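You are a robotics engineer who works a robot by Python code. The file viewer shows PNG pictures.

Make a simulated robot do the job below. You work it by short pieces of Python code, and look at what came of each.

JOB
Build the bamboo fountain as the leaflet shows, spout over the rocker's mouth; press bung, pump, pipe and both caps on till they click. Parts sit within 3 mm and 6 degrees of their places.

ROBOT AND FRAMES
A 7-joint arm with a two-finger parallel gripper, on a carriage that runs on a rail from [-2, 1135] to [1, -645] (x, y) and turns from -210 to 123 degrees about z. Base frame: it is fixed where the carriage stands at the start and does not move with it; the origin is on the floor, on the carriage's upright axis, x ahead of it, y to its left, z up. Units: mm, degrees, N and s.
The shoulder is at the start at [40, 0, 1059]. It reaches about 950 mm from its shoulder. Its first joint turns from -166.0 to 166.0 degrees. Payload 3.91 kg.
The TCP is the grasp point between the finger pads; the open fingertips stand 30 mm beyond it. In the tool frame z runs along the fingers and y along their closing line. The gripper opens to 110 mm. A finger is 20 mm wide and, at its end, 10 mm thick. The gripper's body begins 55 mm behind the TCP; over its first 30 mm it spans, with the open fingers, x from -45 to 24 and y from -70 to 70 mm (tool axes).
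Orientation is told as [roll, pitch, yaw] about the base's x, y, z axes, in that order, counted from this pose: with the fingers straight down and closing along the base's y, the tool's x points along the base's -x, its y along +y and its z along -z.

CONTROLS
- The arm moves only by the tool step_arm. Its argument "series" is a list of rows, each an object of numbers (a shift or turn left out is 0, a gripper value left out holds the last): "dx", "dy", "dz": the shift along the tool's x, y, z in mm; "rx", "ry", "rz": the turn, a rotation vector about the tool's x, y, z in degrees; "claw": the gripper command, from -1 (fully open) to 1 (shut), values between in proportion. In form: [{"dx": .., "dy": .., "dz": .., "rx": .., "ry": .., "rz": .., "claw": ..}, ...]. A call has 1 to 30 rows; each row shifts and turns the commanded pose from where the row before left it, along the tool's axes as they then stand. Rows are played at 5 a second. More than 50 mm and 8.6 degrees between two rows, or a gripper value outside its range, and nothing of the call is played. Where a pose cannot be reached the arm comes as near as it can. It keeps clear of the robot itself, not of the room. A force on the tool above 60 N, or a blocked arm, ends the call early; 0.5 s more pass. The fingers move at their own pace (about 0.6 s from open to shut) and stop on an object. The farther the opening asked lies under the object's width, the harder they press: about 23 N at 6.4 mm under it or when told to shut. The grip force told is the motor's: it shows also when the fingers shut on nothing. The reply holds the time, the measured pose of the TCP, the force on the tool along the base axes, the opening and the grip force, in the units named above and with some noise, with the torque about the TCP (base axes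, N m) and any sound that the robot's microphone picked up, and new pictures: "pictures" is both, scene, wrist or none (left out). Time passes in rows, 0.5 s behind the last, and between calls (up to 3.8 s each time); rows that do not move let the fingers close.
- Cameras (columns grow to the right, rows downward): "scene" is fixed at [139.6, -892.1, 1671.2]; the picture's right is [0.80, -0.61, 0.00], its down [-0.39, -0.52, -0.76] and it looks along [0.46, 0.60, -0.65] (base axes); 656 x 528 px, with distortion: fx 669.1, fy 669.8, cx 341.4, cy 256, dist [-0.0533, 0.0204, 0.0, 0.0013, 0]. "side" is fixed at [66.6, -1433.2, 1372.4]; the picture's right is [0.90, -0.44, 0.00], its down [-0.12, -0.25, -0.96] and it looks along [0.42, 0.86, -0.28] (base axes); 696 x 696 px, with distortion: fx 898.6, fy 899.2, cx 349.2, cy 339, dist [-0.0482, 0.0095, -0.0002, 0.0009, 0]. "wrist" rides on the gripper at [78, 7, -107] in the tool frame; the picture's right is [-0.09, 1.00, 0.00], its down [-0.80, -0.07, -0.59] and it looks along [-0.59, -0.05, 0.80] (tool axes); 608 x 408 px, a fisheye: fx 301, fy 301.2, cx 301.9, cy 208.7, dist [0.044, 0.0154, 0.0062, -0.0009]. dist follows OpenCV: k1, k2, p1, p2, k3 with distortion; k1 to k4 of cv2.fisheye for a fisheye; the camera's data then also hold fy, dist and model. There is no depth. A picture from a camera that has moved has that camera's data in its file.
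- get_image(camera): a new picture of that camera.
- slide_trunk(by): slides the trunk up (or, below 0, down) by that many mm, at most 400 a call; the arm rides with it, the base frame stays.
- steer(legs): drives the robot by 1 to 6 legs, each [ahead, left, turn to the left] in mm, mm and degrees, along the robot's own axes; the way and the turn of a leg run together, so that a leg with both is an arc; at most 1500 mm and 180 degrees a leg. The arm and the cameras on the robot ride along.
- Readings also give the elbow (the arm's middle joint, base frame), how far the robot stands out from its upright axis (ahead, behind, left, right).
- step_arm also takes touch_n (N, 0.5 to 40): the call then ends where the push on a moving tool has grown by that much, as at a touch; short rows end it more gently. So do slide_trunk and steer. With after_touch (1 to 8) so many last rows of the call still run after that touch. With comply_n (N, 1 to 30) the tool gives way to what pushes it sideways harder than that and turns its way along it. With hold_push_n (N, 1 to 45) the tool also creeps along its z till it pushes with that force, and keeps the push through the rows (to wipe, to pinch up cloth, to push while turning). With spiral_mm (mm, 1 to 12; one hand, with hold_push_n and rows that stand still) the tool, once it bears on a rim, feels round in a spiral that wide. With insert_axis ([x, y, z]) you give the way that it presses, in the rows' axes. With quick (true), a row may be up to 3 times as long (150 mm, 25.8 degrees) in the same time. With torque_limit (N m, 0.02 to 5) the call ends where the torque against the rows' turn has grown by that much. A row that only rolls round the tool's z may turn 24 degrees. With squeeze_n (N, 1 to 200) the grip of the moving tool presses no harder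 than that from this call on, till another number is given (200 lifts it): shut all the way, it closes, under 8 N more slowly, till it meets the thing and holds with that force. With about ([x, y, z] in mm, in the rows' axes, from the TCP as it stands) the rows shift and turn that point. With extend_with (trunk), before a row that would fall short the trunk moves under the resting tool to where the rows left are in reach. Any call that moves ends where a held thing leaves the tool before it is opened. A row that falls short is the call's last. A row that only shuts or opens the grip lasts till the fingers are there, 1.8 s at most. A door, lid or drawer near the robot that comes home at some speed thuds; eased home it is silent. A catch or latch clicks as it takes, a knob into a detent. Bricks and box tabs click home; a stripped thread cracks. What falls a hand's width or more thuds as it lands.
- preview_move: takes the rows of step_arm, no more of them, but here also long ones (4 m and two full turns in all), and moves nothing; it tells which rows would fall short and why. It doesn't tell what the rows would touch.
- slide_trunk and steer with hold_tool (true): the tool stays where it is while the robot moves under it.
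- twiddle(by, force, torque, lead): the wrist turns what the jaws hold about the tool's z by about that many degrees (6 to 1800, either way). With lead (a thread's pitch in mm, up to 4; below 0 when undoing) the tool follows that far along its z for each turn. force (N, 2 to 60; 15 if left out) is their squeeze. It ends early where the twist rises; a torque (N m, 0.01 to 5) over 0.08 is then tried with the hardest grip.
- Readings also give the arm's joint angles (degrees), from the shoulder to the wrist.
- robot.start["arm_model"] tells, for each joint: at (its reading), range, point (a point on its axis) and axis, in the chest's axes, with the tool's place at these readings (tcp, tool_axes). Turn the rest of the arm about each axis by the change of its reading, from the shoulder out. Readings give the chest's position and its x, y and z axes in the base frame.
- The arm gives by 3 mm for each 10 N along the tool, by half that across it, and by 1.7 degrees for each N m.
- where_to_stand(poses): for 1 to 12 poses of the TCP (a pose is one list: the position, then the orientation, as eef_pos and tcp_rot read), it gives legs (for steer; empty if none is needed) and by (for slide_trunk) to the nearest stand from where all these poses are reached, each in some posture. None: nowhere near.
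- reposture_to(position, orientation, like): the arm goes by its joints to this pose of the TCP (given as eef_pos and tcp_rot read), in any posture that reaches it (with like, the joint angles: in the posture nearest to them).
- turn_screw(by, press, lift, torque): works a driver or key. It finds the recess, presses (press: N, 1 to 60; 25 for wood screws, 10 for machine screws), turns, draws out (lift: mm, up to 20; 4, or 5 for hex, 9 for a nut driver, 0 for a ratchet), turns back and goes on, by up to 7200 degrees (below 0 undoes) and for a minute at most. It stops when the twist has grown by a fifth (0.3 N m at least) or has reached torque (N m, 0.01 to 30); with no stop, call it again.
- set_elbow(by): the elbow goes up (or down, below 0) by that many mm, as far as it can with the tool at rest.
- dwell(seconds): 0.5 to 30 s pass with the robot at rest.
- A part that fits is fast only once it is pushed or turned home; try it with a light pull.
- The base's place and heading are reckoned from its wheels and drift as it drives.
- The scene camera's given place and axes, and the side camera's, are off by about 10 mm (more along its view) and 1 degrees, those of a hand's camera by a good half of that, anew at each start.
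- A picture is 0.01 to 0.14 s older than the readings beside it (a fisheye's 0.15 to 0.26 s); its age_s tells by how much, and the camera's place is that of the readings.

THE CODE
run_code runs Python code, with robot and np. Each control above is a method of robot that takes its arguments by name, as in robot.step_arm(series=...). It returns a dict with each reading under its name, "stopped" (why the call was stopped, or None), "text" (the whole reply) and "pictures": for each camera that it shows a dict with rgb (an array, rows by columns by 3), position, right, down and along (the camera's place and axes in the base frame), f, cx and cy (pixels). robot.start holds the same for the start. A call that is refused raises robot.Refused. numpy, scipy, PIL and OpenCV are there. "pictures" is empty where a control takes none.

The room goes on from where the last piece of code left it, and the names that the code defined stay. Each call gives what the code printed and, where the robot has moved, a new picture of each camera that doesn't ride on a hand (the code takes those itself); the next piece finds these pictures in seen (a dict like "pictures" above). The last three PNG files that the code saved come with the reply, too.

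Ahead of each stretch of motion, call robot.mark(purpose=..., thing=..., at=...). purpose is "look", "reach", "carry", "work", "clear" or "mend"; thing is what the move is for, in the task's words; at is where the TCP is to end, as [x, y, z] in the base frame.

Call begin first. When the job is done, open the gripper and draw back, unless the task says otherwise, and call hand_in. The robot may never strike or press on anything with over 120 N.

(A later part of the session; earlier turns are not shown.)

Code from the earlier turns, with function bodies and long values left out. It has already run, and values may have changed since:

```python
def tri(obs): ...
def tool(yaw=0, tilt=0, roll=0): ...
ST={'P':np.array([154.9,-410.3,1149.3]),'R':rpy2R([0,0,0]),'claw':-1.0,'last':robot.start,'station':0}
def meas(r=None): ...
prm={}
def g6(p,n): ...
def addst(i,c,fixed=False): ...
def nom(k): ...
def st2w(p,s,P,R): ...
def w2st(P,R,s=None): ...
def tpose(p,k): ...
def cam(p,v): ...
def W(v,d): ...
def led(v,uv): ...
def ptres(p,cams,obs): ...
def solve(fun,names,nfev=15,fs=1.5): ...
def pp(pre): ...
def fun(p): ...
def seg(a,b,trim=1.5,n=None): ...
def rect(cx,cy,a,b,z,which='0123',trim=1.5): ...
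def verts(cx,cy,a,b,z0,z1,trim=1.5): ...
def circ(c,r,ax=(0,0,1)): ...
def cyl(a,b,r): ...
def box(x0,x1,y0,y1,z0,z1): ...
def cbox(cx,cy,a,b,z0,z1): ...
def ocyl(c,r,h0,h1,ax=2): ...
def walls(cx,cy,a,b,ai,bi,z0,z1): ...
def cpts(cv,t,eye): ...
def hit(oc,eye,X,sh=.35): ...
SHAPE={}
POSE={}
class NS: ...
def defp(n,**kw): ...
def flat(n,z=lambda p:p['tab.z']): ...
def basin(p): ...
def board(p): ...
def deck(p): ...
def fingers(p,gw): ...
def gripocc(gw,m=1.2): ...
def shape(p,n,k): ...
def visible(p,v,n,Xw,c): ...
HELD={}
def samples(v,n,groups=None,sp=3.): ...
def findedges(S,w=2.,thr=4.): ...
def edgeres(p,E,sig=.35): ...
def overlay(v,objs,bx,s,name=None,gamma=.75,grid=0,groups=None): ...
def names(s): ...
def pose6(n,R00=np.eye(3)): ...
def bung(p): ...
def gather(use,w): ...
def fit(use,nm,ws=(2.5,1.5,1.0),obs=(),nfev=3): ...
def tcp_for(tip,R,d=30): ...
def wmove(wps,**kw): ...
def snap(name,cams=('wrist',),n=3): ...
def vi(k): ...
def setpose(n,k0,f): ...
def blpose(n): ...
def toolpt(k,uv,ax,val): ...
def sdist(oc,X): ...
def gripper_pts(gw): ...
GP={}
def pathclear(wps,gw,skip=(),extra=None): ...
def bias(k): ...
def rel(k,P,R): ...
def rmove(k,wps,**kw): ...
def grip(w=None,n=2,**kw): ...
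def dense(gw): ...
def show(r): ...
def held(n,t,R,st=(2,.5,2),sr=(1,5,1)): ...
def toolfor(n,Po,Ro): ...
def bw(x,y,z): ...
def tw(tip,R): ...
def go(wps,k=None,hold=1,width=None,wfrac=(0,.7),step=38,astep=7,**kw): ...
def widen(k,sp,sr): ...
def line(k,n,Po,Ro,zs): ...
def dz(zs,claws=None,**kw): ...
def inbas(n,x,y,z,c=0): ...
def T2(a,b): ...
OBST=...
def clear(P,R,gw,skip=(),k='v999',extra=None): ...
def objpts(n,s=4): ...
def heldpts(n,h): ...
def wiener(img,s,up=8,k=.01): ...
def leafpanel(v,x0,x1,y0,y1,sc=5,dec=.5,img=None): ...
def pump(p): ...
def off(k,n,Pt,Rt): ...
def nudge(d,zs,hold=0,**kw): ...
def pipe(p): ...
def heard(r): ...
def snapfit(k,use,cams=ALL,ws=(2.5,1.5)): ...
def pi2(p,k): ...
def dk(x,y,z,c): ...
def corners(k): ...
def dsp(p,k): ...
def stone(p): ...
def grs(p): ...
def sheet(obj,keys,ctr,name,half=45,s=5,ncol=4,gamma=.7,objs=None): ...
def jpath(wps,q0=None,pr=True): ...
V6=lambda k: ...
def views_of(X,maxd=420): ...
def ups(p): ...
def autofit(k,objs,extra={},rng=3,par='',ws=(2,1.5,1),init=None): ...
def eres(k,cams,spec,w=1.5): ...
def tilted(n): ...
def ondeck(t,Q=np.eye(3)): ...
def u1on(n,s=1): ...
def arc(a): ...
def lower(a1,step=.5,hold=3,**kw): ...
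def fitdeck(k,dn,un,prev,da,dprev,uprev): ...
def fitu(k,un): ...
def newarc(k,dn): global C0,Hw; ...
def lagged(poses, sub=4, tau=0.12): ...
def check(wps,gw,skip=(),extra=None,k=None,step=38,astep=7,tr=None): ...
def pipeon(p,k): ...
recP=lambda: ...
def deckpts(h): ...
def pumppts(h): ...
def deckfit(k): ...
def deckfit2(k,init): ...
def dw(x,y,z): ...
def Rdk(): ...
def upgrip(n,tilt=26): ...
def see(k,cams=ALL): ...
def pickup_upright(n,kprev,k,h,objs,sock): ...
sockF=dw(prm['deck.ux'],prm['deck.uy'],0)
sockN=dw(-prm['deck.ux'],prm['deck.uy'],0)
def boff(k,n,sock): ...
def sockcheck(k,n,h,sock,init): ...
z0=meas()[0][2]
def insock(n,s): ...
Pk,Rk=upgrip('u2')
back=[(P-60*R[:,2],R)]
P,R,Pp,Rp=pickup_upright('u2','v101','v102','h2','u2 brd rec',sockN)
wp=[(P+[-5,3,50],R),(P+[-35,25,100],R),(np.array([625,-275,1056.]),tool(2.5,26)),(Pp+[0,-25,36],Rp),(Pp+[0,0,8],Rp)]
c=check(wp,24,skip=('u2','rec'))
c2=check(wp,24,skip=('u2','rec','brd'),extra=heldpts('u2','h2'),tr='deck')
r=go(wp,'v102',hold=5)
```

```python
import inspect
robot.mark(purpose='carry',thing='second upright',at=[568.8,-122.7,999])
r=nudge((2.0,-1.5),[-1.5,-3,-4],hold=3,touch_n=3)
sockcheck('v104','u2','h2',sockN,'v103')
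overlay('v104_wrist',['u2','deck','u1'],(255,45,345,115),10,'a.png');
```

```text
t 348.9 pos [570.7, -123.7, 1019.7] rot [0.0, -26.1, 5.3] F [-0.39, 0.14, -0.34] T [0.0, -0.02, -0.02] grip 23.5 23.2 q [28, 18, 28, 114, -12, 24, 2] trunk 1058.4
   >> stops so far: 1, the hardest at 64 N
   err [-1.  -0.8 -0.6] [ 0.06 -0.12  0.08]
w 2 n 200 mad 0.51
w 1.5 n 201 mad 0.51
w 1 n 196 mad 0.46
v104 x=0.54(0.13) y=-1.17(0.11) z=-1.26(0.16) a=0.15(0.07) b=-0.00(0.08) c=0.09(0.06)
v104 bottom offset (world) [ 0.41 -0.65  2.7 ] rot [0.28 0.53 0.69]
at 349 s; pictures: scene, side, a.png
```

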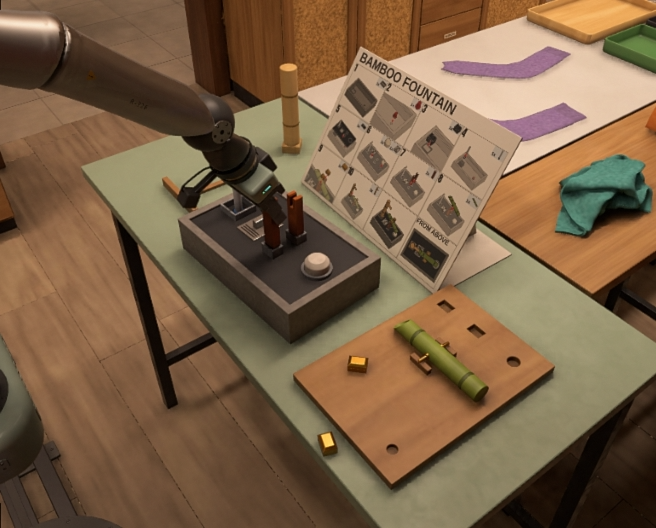

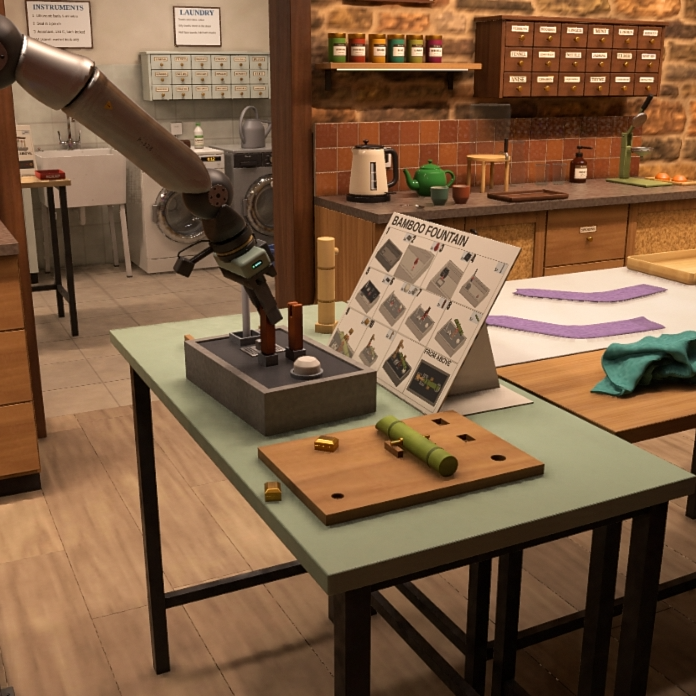

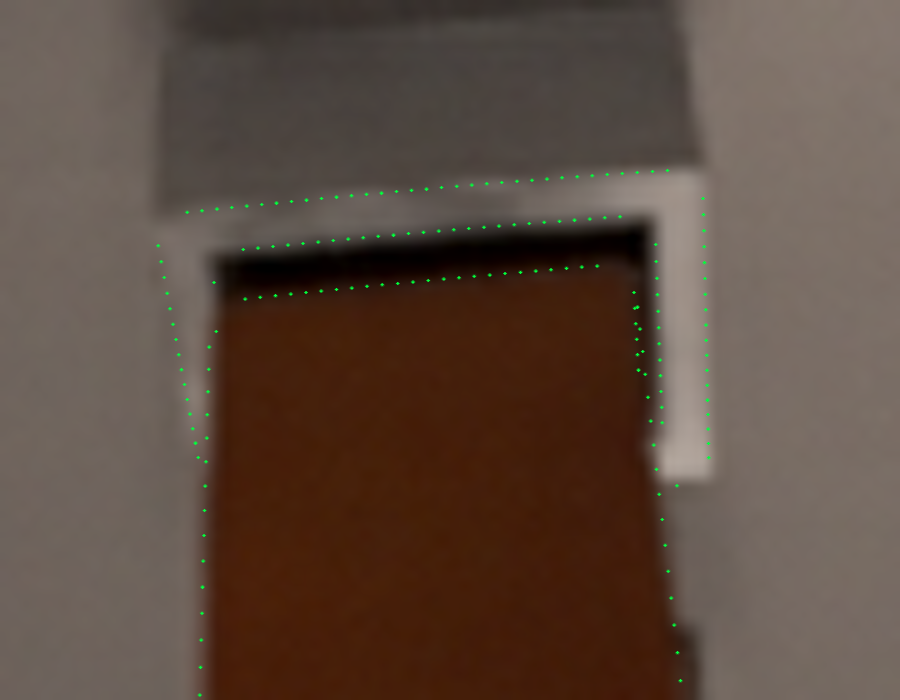

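```python
r=nudge((-0.25,0.5),[-1.5,-3,-4.5,-7,-11,-15,-19,-21,-22.5],touch_n=4)
print(r['stopped'])
sockcheck('v105','u2','h2',sockN,'v104')
overlay('v105_wrist',['u2','deck','u1'],(235,35,365,135),7,'a.png');
```

```text
t 351.2 pos [569.3, -122.7, 999.0] rot [0.1, -26.1, 5.3] F [-0.2, 1.0, 0.1] T [0.03, 0.0, 0.02] grip 23.5 23.1 q [26, 20, 26, 116, -14, 21, 3] trunk 1058.4
   >> stops so far: 1, the hardest at 64 N
   >> stopped in row 9: the force on the tool changed by as much as was asked; the commanded pose now lies on the row's line, as far along as the tool got
stopped in row 9: the force on the tool changed by as much as was asked; the commanded pose now lies on the row's line, as far along as the tool got
w 2 n 177 mad 0.42
w 1.5 n 177 mad 0.44
w 1 n 172 mad 0.4
v105 x=1.03(0.13) y=-1.42(0.11) z=-1.14(0.16) a=0.12(0.07) b=-0.00(0.08) c=0.01(0.06)
v105 bottom offset (world) [ -0.19  -0.06 -17.32] rot [0.37 0.48 0.65]
at 351 s; pictures: scene, side, a.png
```

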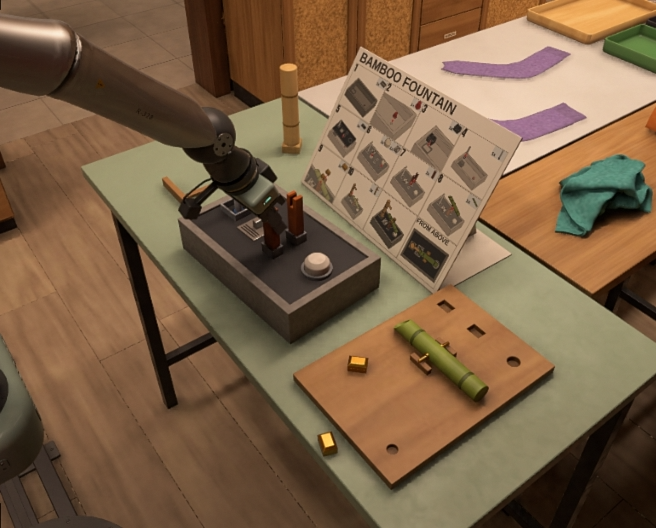

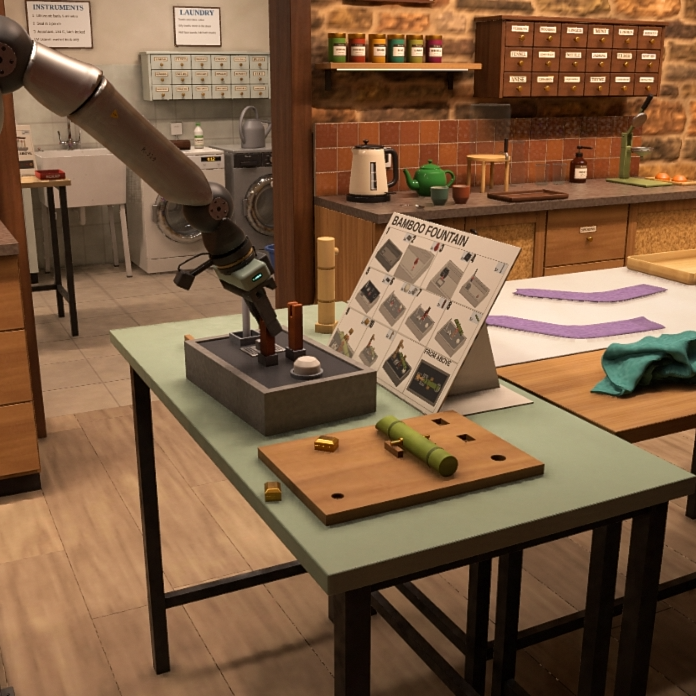

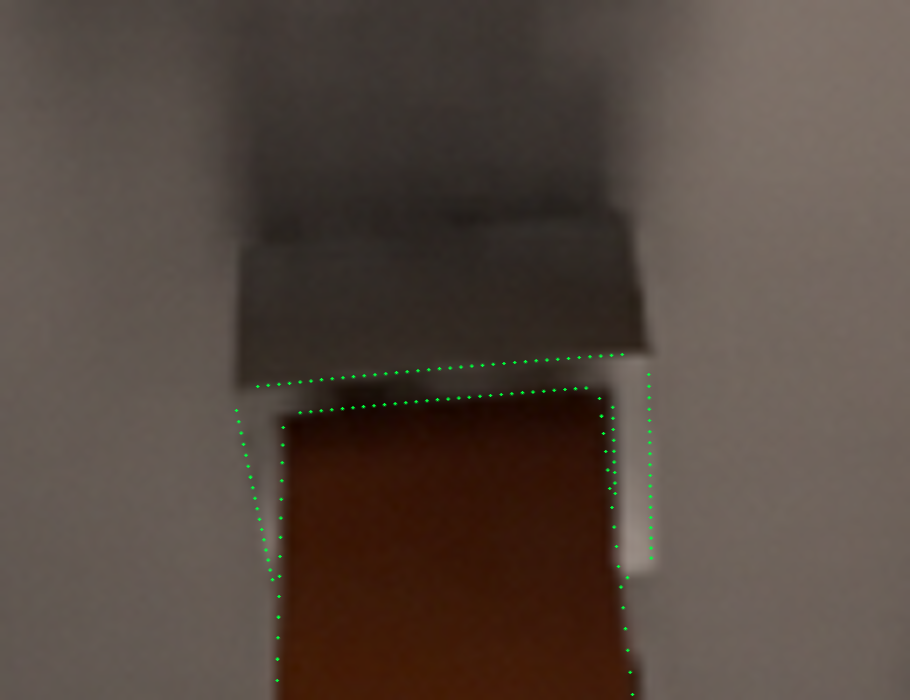

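```python
vs=views_of(np.array([666,-430,890.]),420); print(vs)
```

```text
[('v3_wrist', [452.0, 127.0], 397), ('v7_wrist', [571.0, 67.0], 192), ('v12_wrist', [39.0, 185.0], 411), ('v16_wrist', [399.0, 206.0], 229), ('v17_wrist', [198.0, 239.0], 219), ('v49_wrist', [255.0, 202.0], 417), ('v50_wrist', [250.0, 223.0], 385), ('v60_wrist', [48.0, 80.0], 360), ('v61_wrist', [41.0, 85.0], 366), ('v62_wrist', [30.0, 93.0], 368), ('v63_wrist', [21.0, 101.0], 371), ('v64_wrist', [13.0, 108.0], 371), ('v65_wrist', [12.0, 109.0], 374), ('v75_wrist', [15.0, 191.0], 340), ('v76_wrist', [11.0, 194.0], 337), ('v88_wrist', [32.0, 176.0], 352), ('v89_wrist', [16.0, 194.0], 338), ('v103_wrist', [26.0, 153.0], 412), ('v104_wrist', [25.0, 154.0], 408), ('v105_wrist', [18.0, 169.0], 400)]
at 351 s; pictures: none, as the robot has not moved
```

```python
sheet(None,['v7_wrist','v16_wrist','v17_wrist','v3_wrist'],[666,-430,890.],'a.png',half=150,s=2,ncol=2)
sheet(None,['v49_wrist','v50_wrist','v60_wrist','v88_wrist','v105_scene','v105_side'],[666,-430,890.],'b.png',half=65,s=4,ncol=3)
```

```text
at 351 s; pictures: a.png, b.png
```

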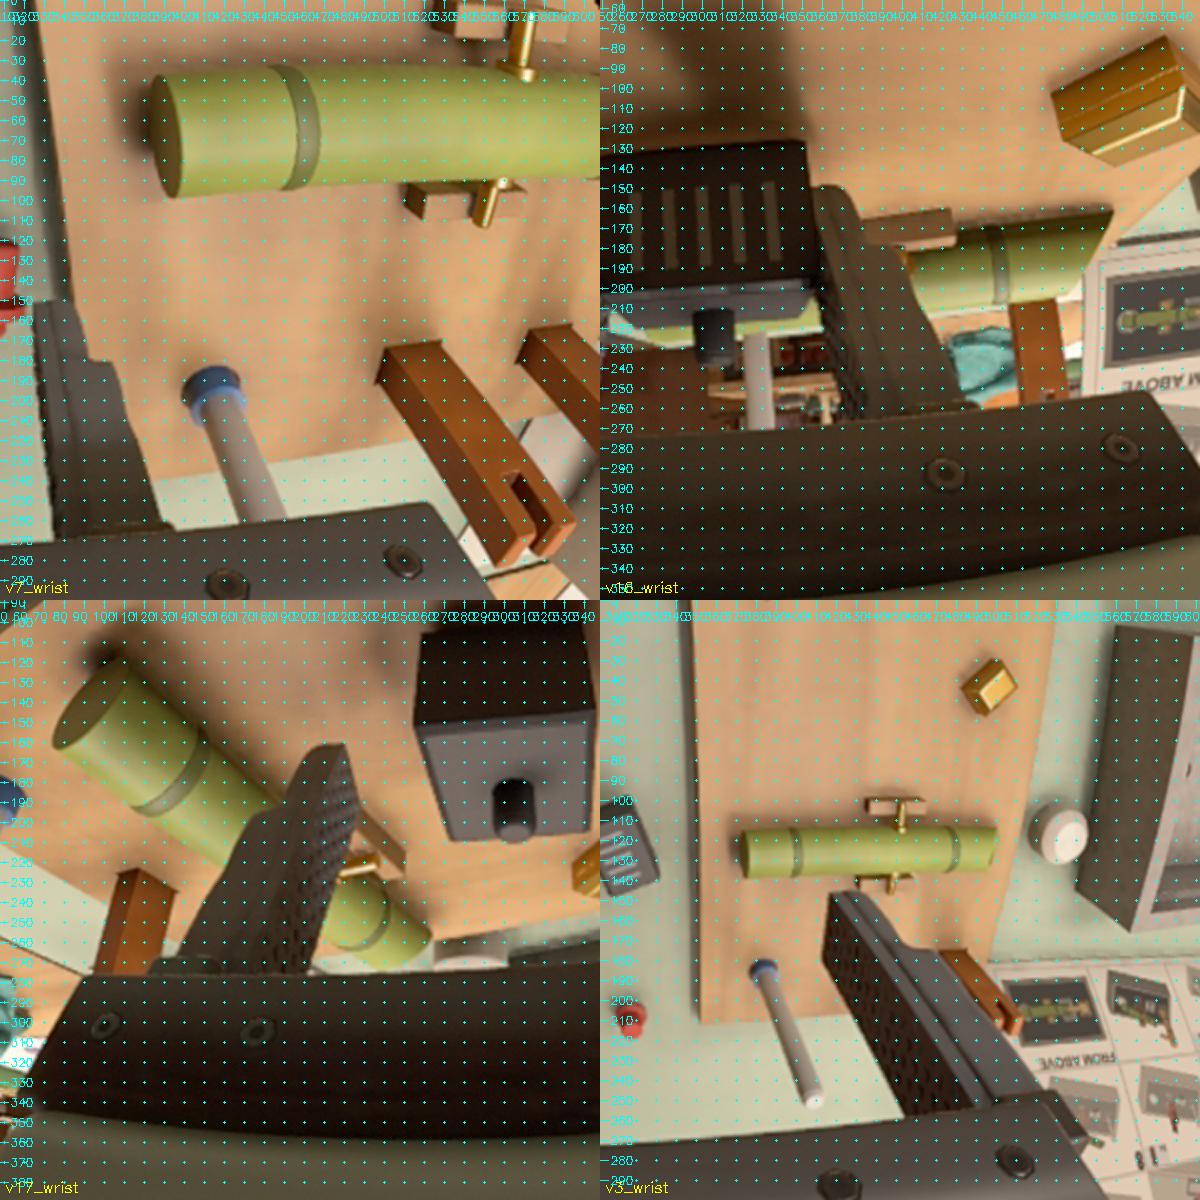

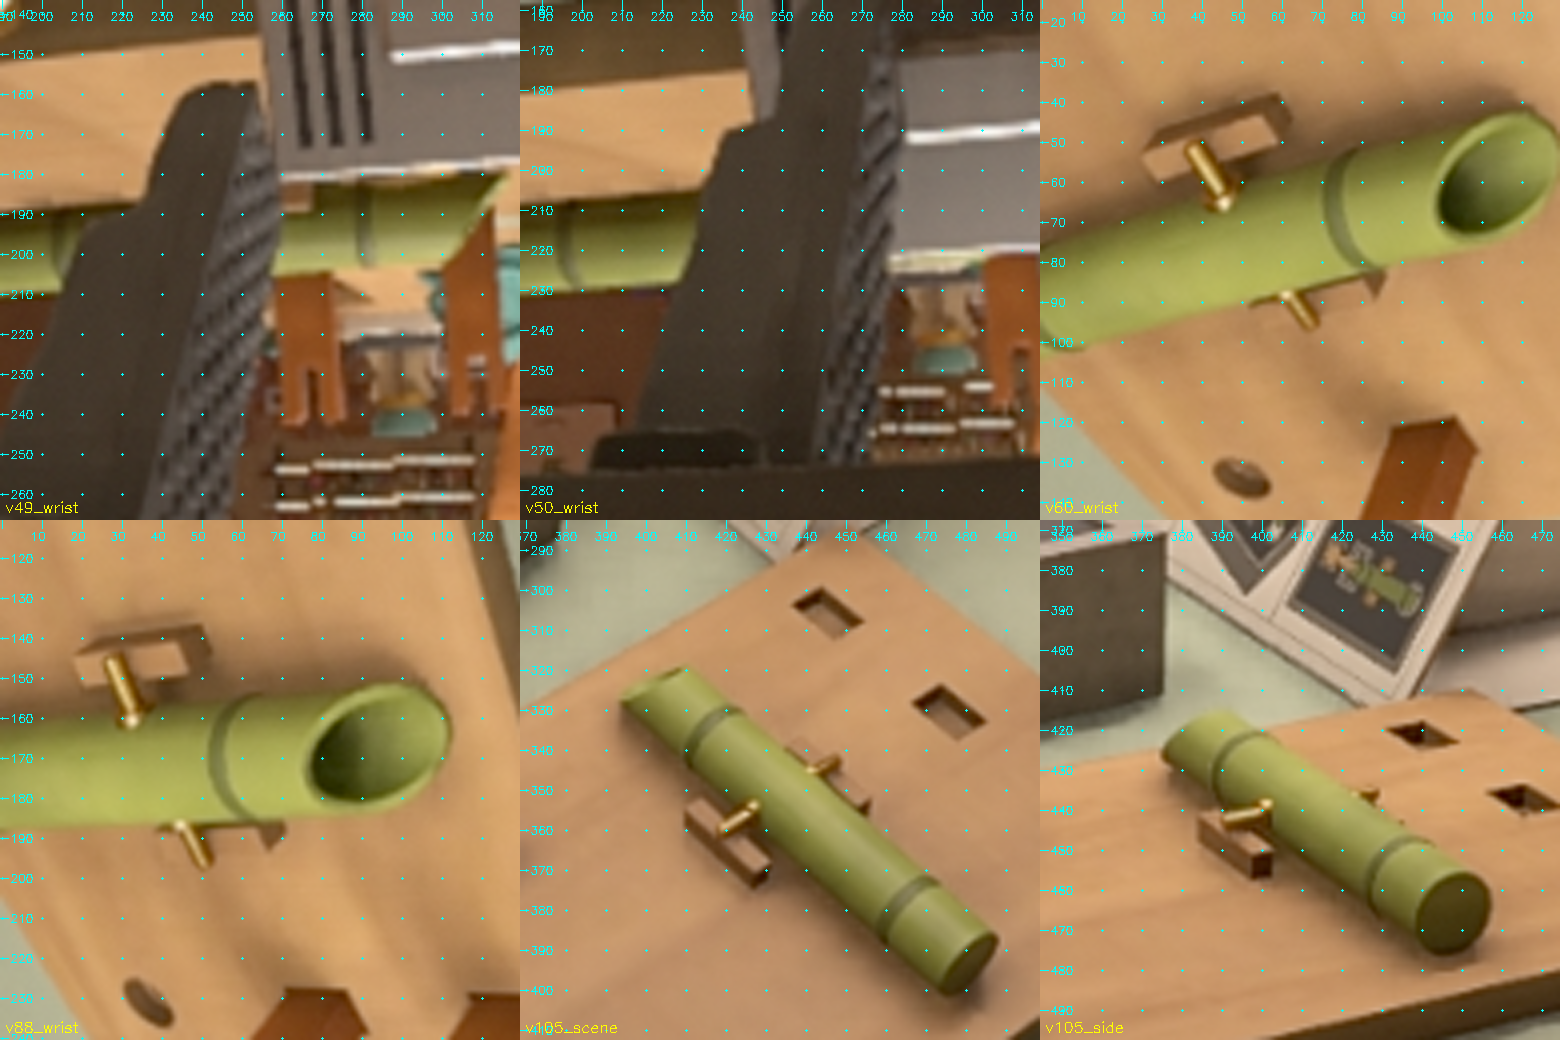

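```python
c=lambda v:cam(prm,v)
a1,e=tri([(c('v60_wrist'),(39,51.5)),(c('v88_wrist'),(28.5,144.5)),(c('v105_scene'),(420,359.5)),(c('v105_side'),(390.5,443))]); print(a1,e)
a2,e=tri([(c('v60_wrist'),(68,96)),(c('v88_wrist'),(51.5,197)),(c('v105_scene'),(447.5,343)),(c('v7_wrist'),(549,112))]); print(a2,e)
t,e=tri([(c('v105_scene'),(481.5,393.5)),(c('v105_side'),(447.5,465.5)),(c('v17_wrist'),(94,148)),(c('v7_wrist'),(391,68))]); print(t,e)
m,e=tri([(c('v60_wrist'),(113.5,57.5)),(c('v88_wrist'),(95,167)),(c('v16_wrist'),(497,184))]); print(m,e)
print((a1+a2)/2,np.linalg.norm(a1-a2))
def rocks(p):
    o=NS(p,'rk'); C={}
    C['tube']=cyl((0,-o.Lt,0),(0,-o.n1-o.nw,0),o.r)+cyl((0,-o.n1+o.nw,0),(0,o.n2-o.nw,0),o.r)+cyl((0,o.n2+o.nw,0),(0,o.m-o.md,0),o.r)
    C['tail']=[circ((0,-o.Lt,0),o.r,(0,1,0))]
    C['ring']=[circ((0,y+s*o.nw,0),o.r+.5,(0,1,0)) for y in(-o.n1,o.n2) for s in(-1,1)]
    C['ax']=cyl((-o.al,0,o.az),(-o.cl,0,o.az),o.ar)+cyl((o.cl,0,o.az),(o.al,0,o.az),o.ar)
    C['ae']=[circ((s*o.al,0,o.az),o.ar,(1,0,0)) for s in(-1,1)]
    th=np.linspace(0,2*np.pi,17); E=lambda r:[(r*np.sin(a),o.m-o.md*r/o.r*np.cos(a),r*np.cos(a)) for a in th]
    C['mo']=[seg(a,b,0.1) for a,b in zip(E(o.r)[:-1],E(o.r)[1:])]; C['mi']=[seg(a,b,0.1) for a,b in zip(E(o.ri)[:-1],E(o.ri)[1:])]
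    return C,[ocyl((0,0,0),o.r,-o.Lt,o.m-o.md,1),ocyl((0,0,o.az),o.ar,-o.al,o.al,0)]
ac=(a1+a2)/2; u=(ac-t)/np.linalg.norm(ac-t); print(u,np.linalg.norm(ac-t),np.linalg.norm(m-ac))
defp('rk',r=(16,2),ri=(13,2),Lt=(np.linalg.norm(ac-t),4),n1=(72,6),n2=(38,6),nw=(2,1),m=(np.linalg.norm(m-ac),5),md=(10,4),al=(np.linalg.norm(a1-a2)/2,2),cl=(19,.1),ar=(3,.5),az=(0,2))
defp('rk0',x=(ac[0],4),y=(ac[1],4),z=(ac[2],4),a=(np.degrees(np.arcsin(u[2])),3),b=(0,1),c=(np.degrees(np.arctan2(-u[0],u[1])),3))
SHAPE['rock']=rocks; POSE['rock']=pose6('rk0')
RV=['v7_wrist','v16_wrist','v17_wrist','v3_wrist','v60_wrist','v88_wrist','v105_scene','v105_side']
sheet('rock',RV[:4],[666,-445,890.],'a.png',half=130,s=3,ncol=2)
sheet('rock',RV[4:],[666,-430,890.],'b.png',half=65,s=6,ncol=2)
```

```text
[ 637.47 -427.77  880.01] [array([-0.2, -0.1]), array([-0.1,  1.2]), array([-1.1,  0.5]), array([ 0.7, -0.1])]
[ 697.45 -428.29  879.86] [array([ 0.2, -0.3]), array([-0.3, -0.5]), array([ 0.3, -0.7]), array([-0.7, -0.5])]
[ 666.74 -527.93  881.4 ] [array([-0.9, -0.7]), array([ 0.1, -0.7]), array([-2. , -4.6]), array([1.1, 0.3])]
[ 664.31 -352.88  882.1 ] [array([0.9, 0.9]), array([-1.6, -0.1]), array([ 0.6, -1.4])]
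[ 667.46 -428.03  879.94] 59.98030903155916
[ 0.01  1.   -0.01] 99.9060228112915 75.2507273822667
at 351 s; pictures: a.png, b.png
```

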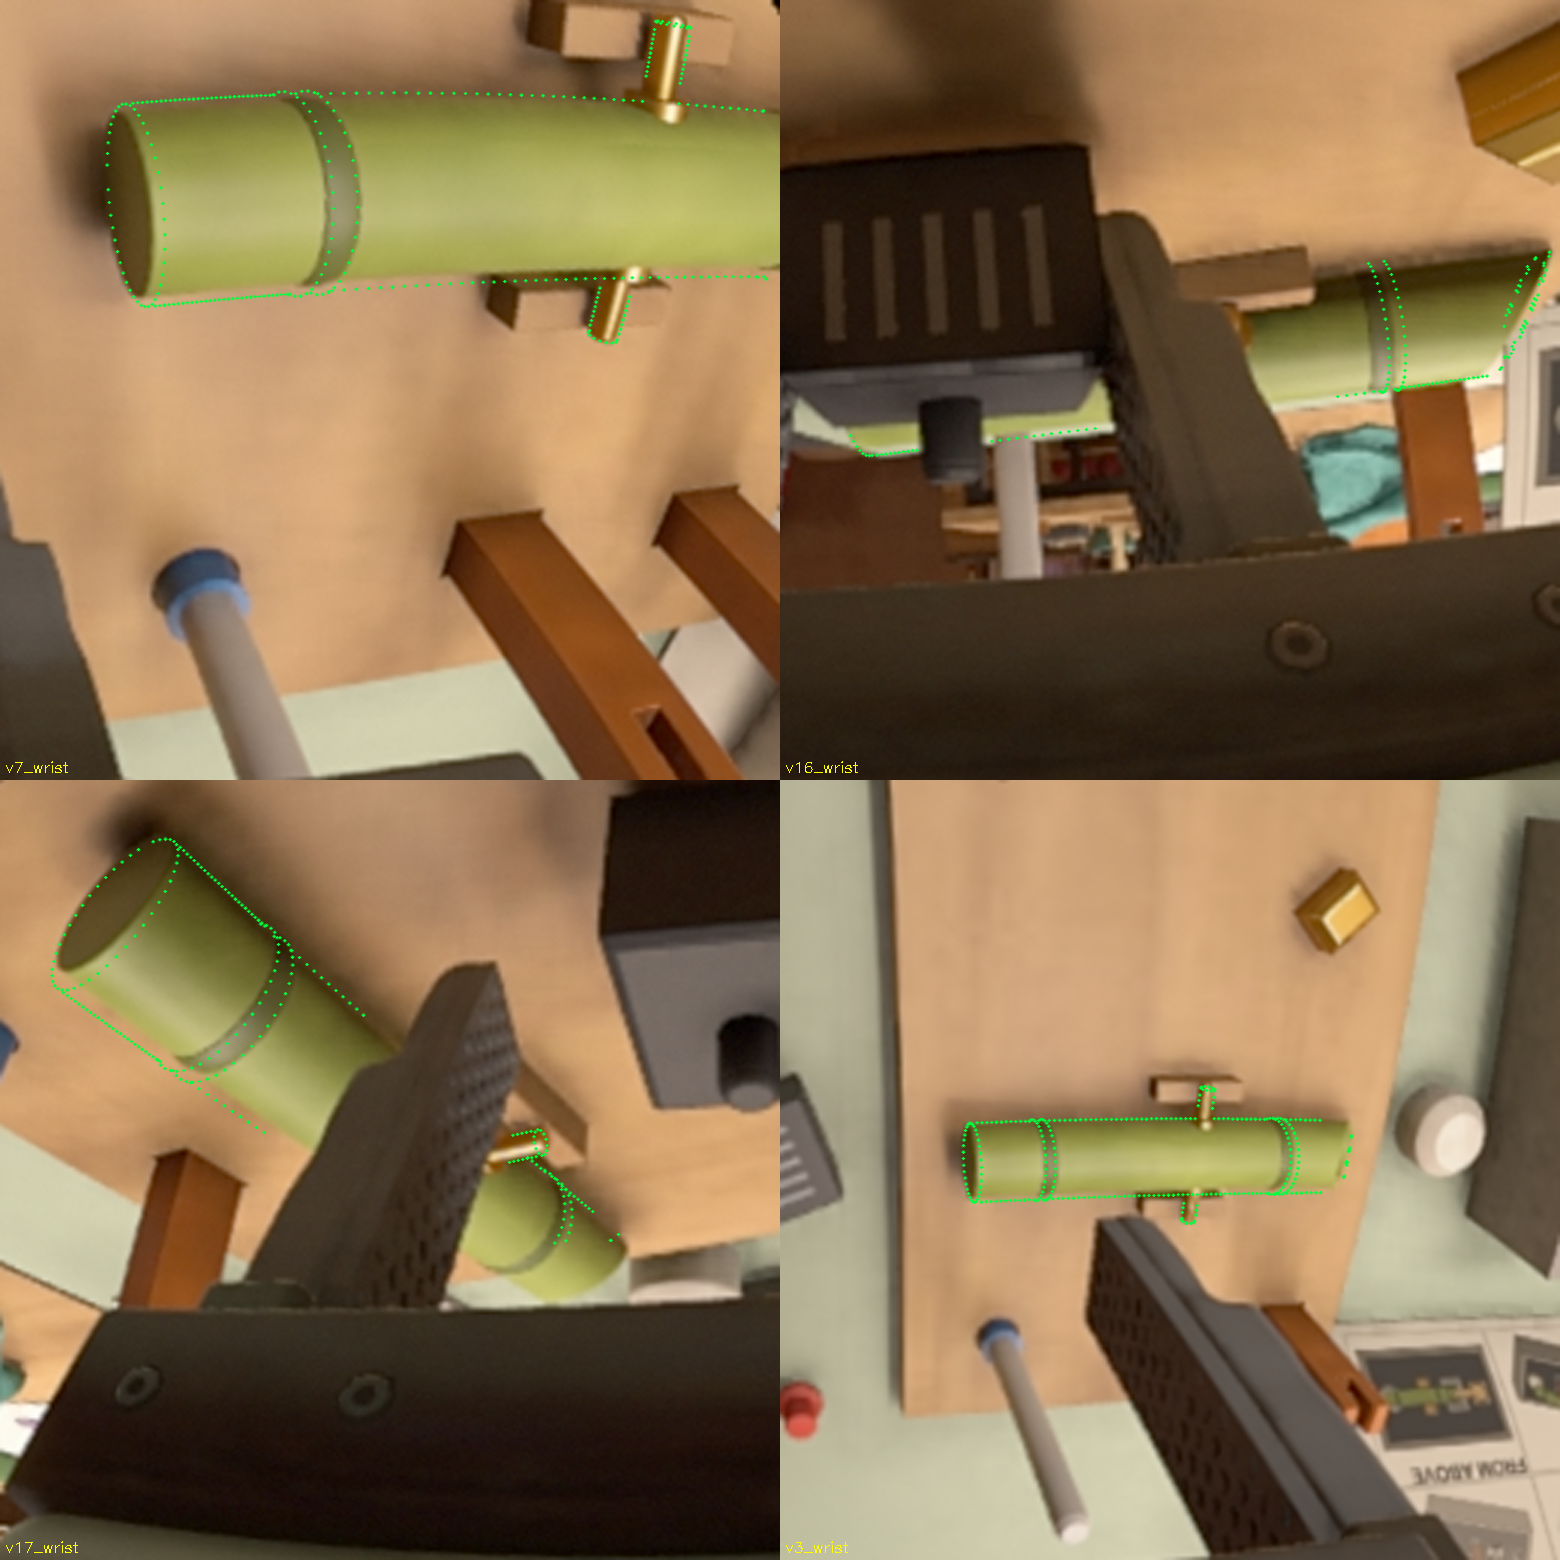

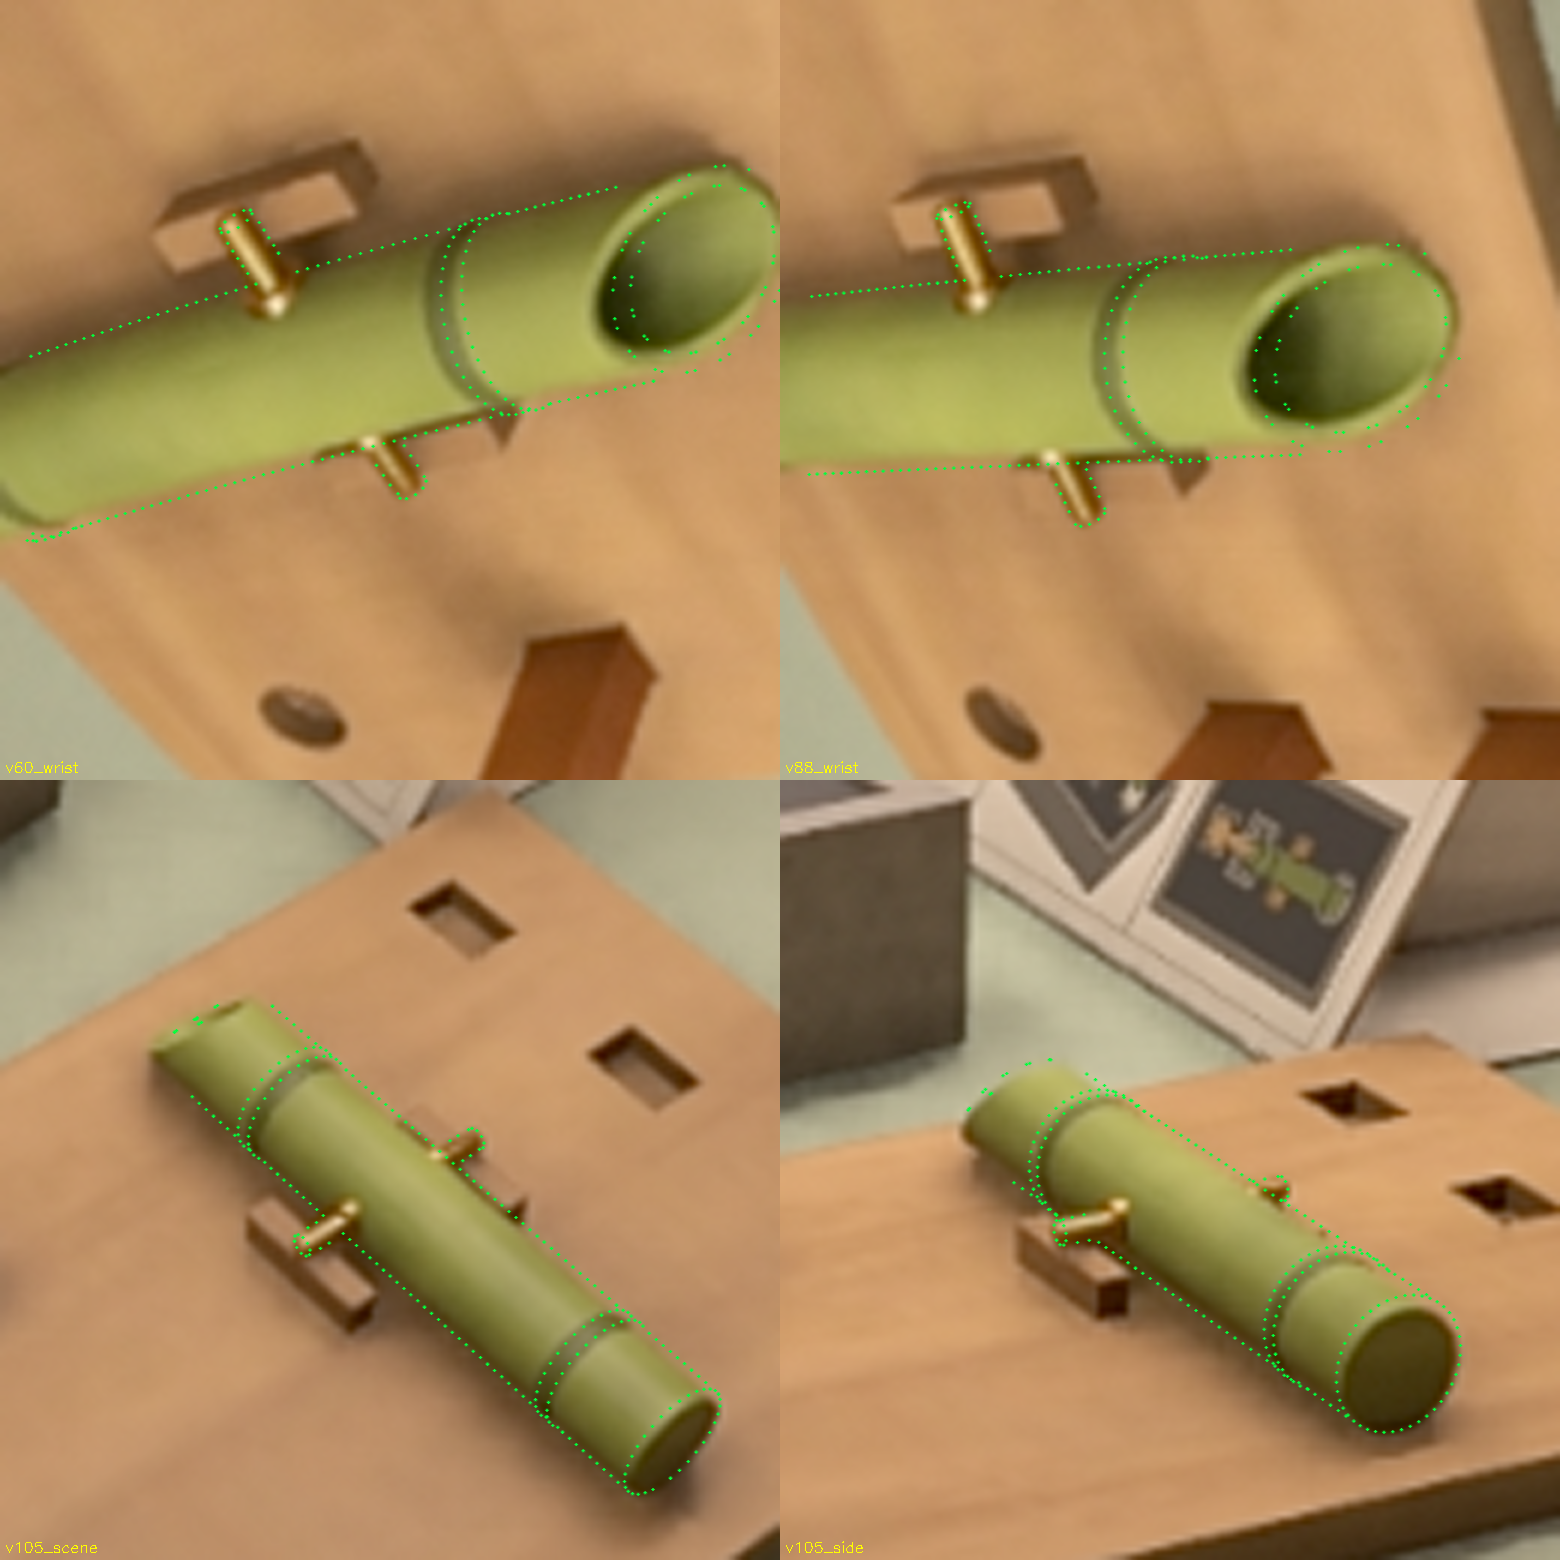

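```python
prm['rk.r']=15; prm['rk.ri']=12; prm['rk.md']=13; prm['rk.m']=73; prm['rk.n2']=36.5; prm['rk0.a']=0
OBST.pop('rocker',None)
use={v:'rock' for v in RV+['v61_wrist','v104_scene','v104_side']}
fit(use,'rk.r rk.ri rk.Lt rk.n1 rk.n2 rk.nw rk.m rk.md rk.al rk.ar rk0',ws=(3,2,1.5,1)); pp('rk rk0')
sheet('rock',RV[:4],[666,-445,890.],'a.png',half=130,s=3,ncol=2)
sheet('rock',RV[4:],[666,-430,890.],'b.png',half=65,s=6,ncol=2)
print(list(OBST)); pp('deck up u1s stone')
```

```text
w 3 n 1680 mad 0.73
w 2 n 1675 mad 0.58
w 1.5 n 1612 mad 0.55
w 1 n 1503 mad 0.5
rk r=14.82(0.02) ri=12.75(0.05) Lt=99.87(0.07) n1=70.28(0.07) n2=35.66(0.07) nw=3.02(0.03) m=74.36(0.07) md=12.54(0.08) al=30.54(0.05) cl=19.00 ar=2.85(0.04) az=0.00
rk0 x=666.93(0.03) y=-428.56(0.05) z=879.47(0.03) a=0.11(0.03) b=-1.05(0.11) c=0.23(0.02)
['cap1', 'cap2', 'post']
deck x=630.24 y=196.11 c=90.06 z=31.01 a=83.96 b=143.72 t=11.03 py=109.85 pa=23.57 pai=20.40 ph=14.46 pr=11.34 gy=44.81 ga=28.66 gb=20.80 ux=26.03 uy=-25.14 ua=11.61 ub=15.09 uai=8.67 ubi=12.38 uh=18.37 ry=-109.93 rr=26.22 rri=21.89 rh=7.41
up a=7.70 b=11.66 s=3.62 sd=21.55 L=93.35
u1s x=0.00 y=0.00 z=0.00 a=0.00 b=0.00 c=0.00
stone x=660.98 y=-285.32 c=-0.00 r=20.42 h1=19.03 h=26.83 rt=14.39
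at 351 s; pictures: a.png, b.png
```

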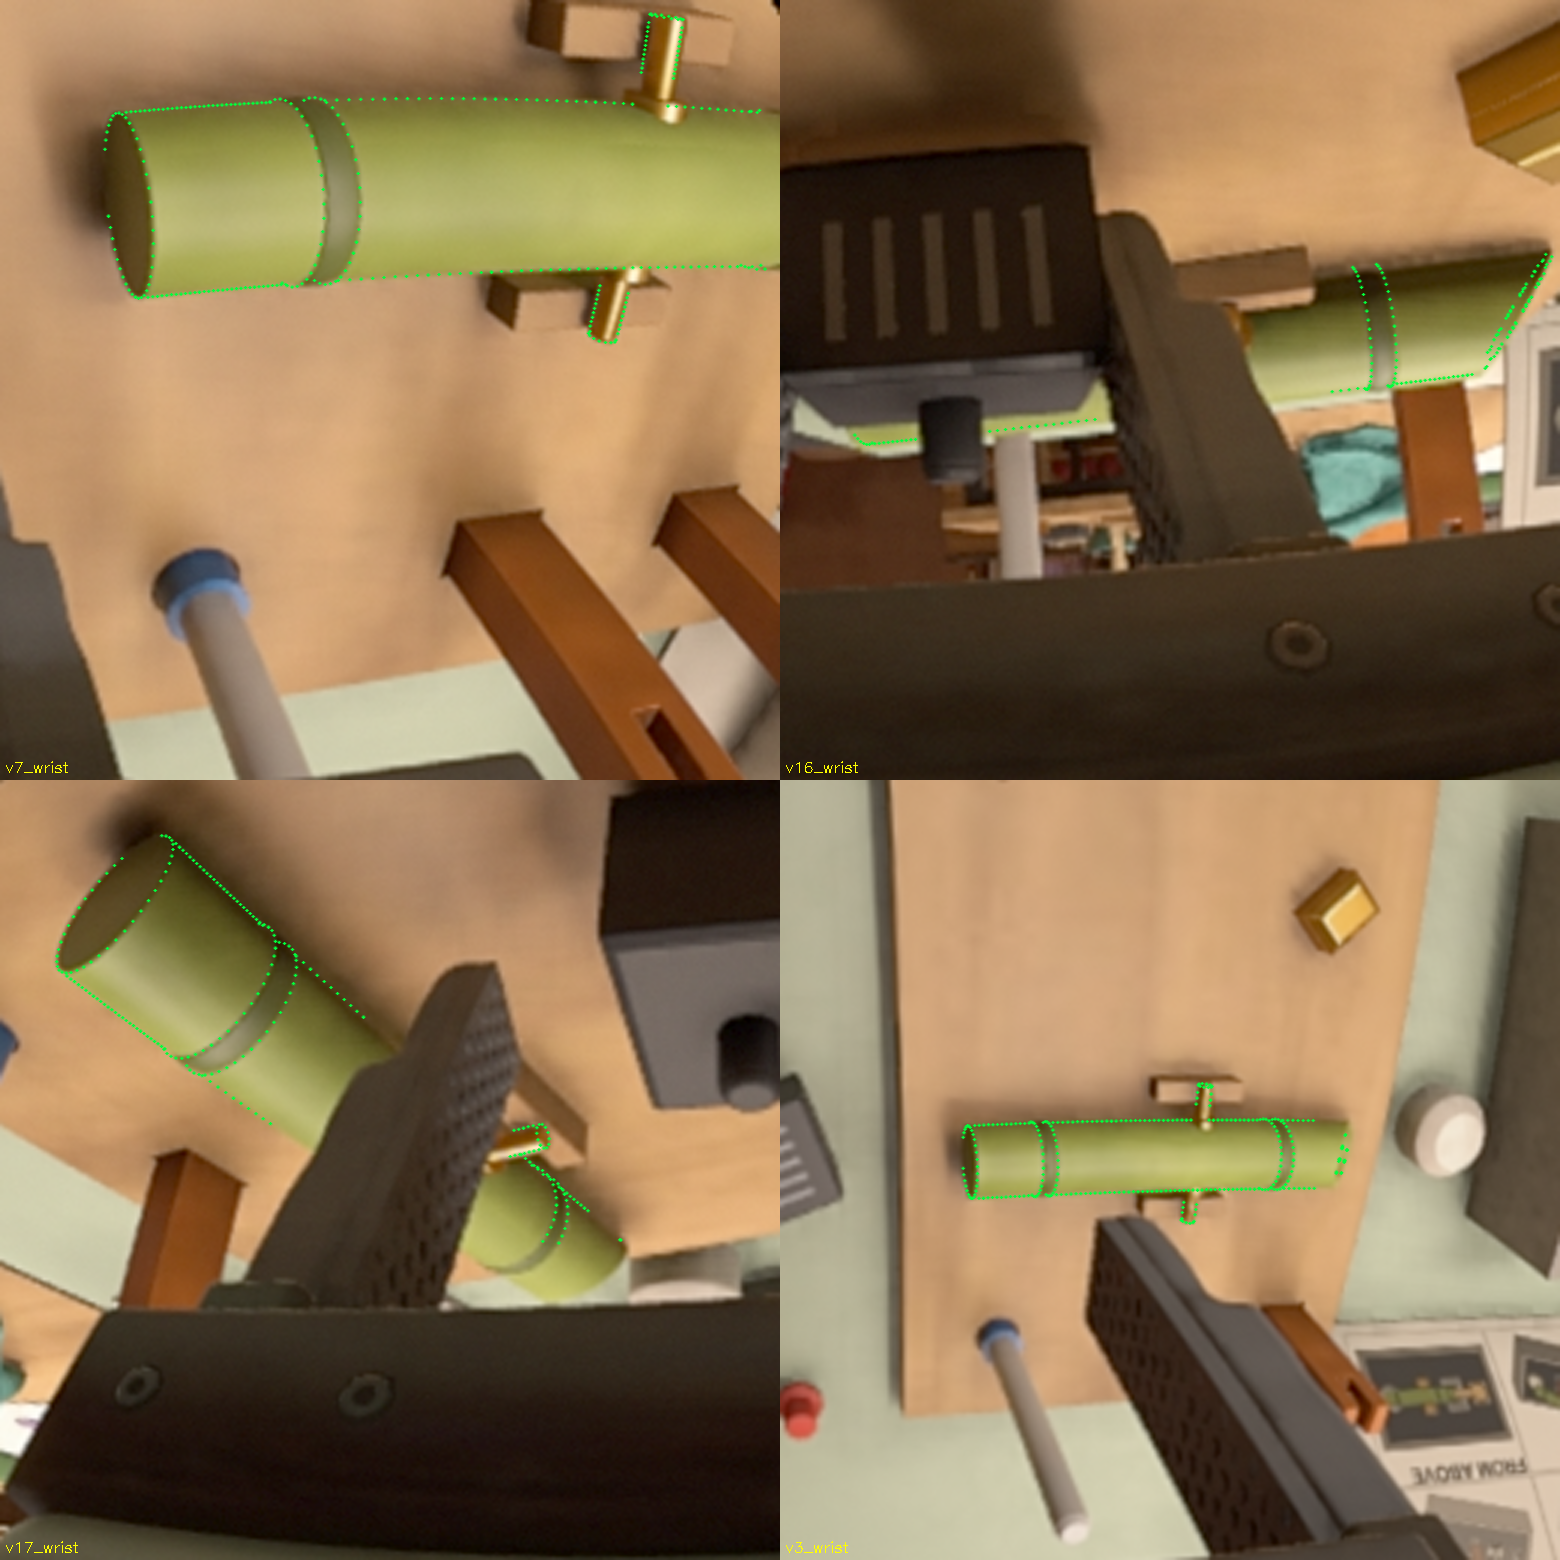

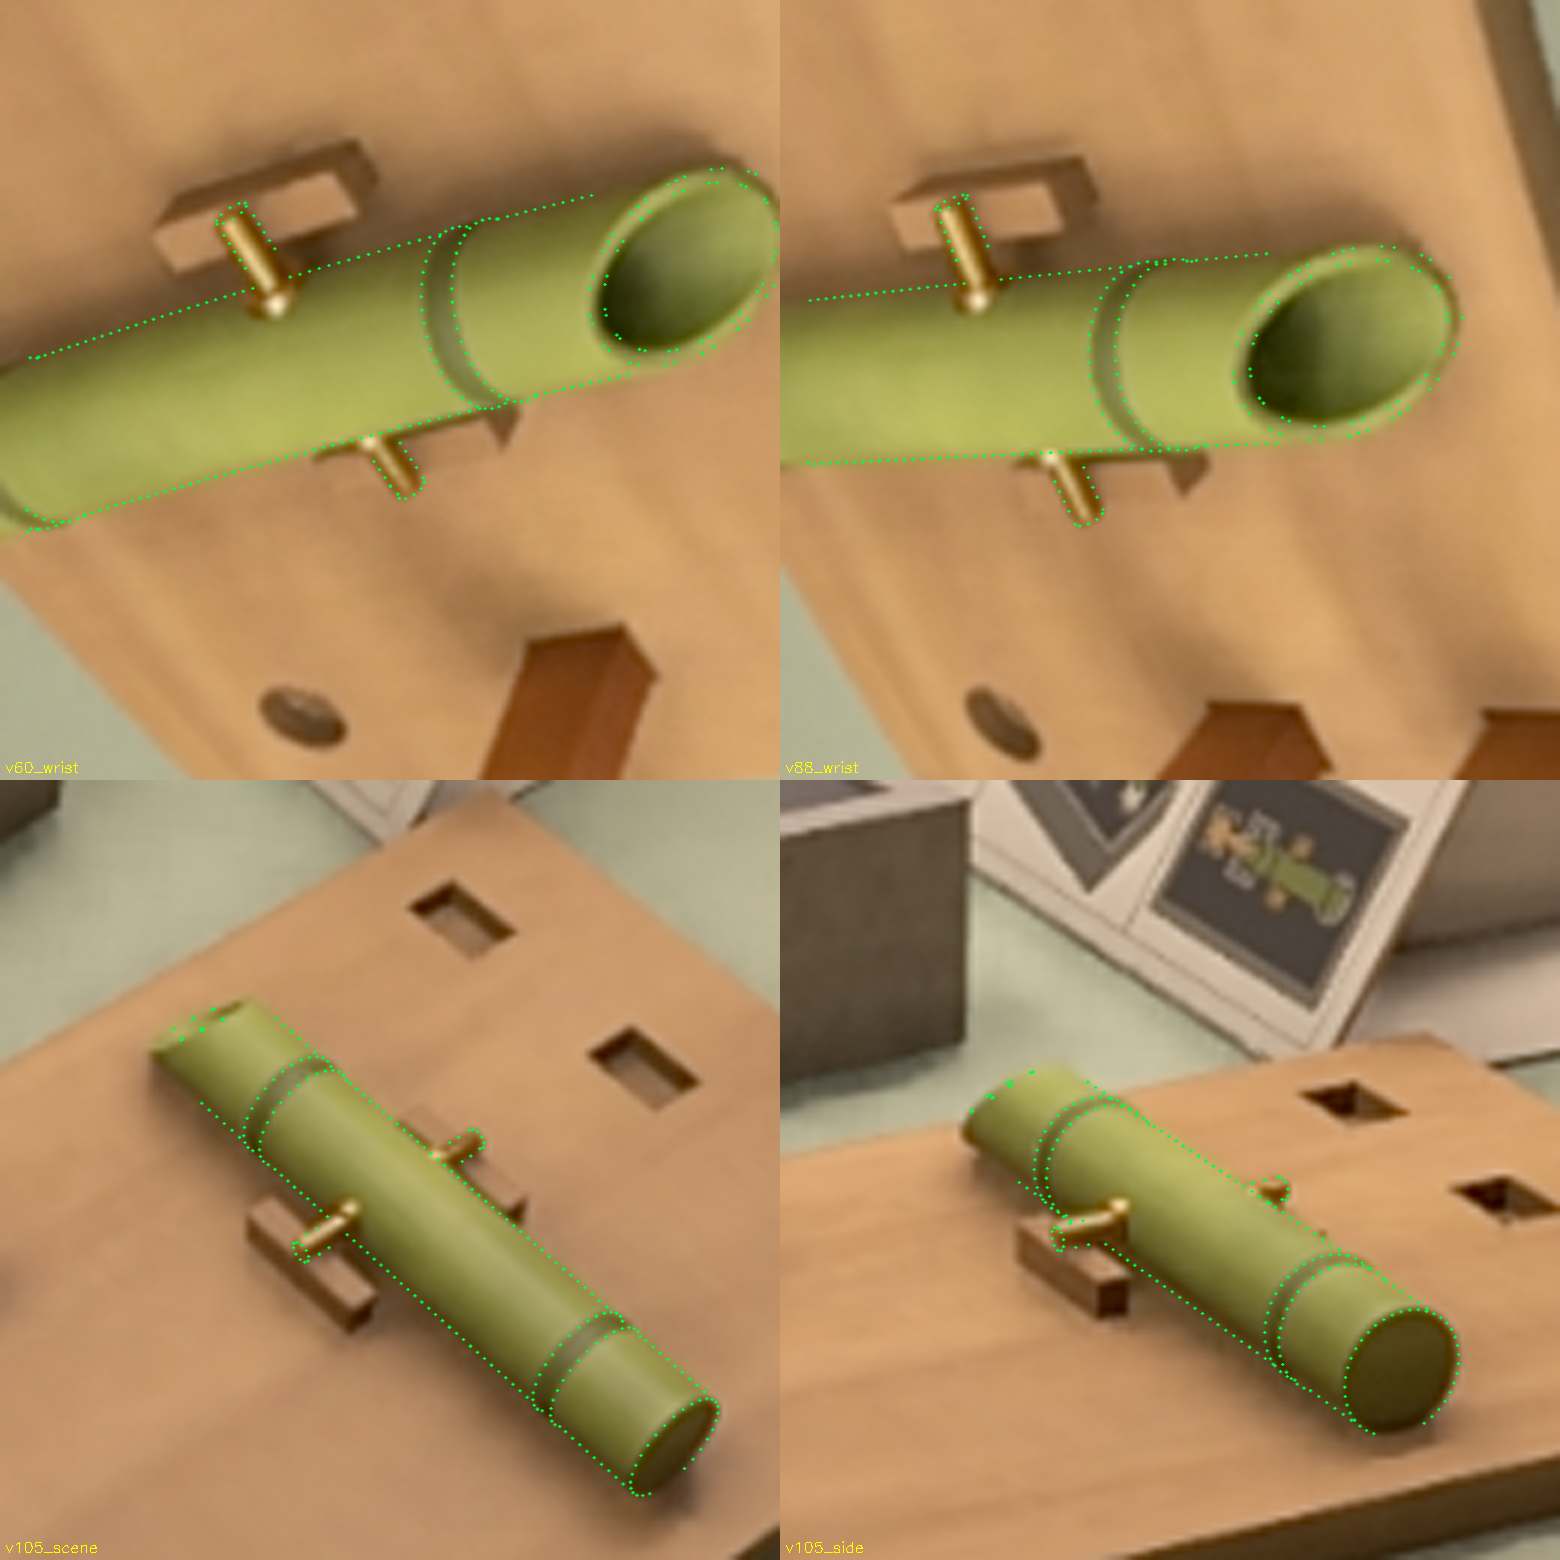

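```python
print(list(GP))
print(ST['last']['joint_angles'] if 'joint_angles' in ST['last'] else [k for k in ST['last']])
pp('fin')
```

```text
[20, 40, 15, 30, 62, 50, 64, 46, 78, 38, 52, 14, 24, 25, 92, 75, 88, 56, 41, 44, 42, 90, 36, 27]
['stopped', 'text', 'clock', 'eef_pos', 'tcp_rot', 'contact_force', 'ft_torque', 'grip_width', 'grip_force', 'joint angles', 'elbow', "joints allow a turn about the tool's z of", 'trunk travel left (down, up)', 'robot x, y, heading', 'stands out', 'chest position', 'chest axes', 'stops so far', 'stopped in row 9', 'pictures']
fin g=0.74 w=9.80 l=29.96
at 351 s; pictures: none, as the robot has not moved
```

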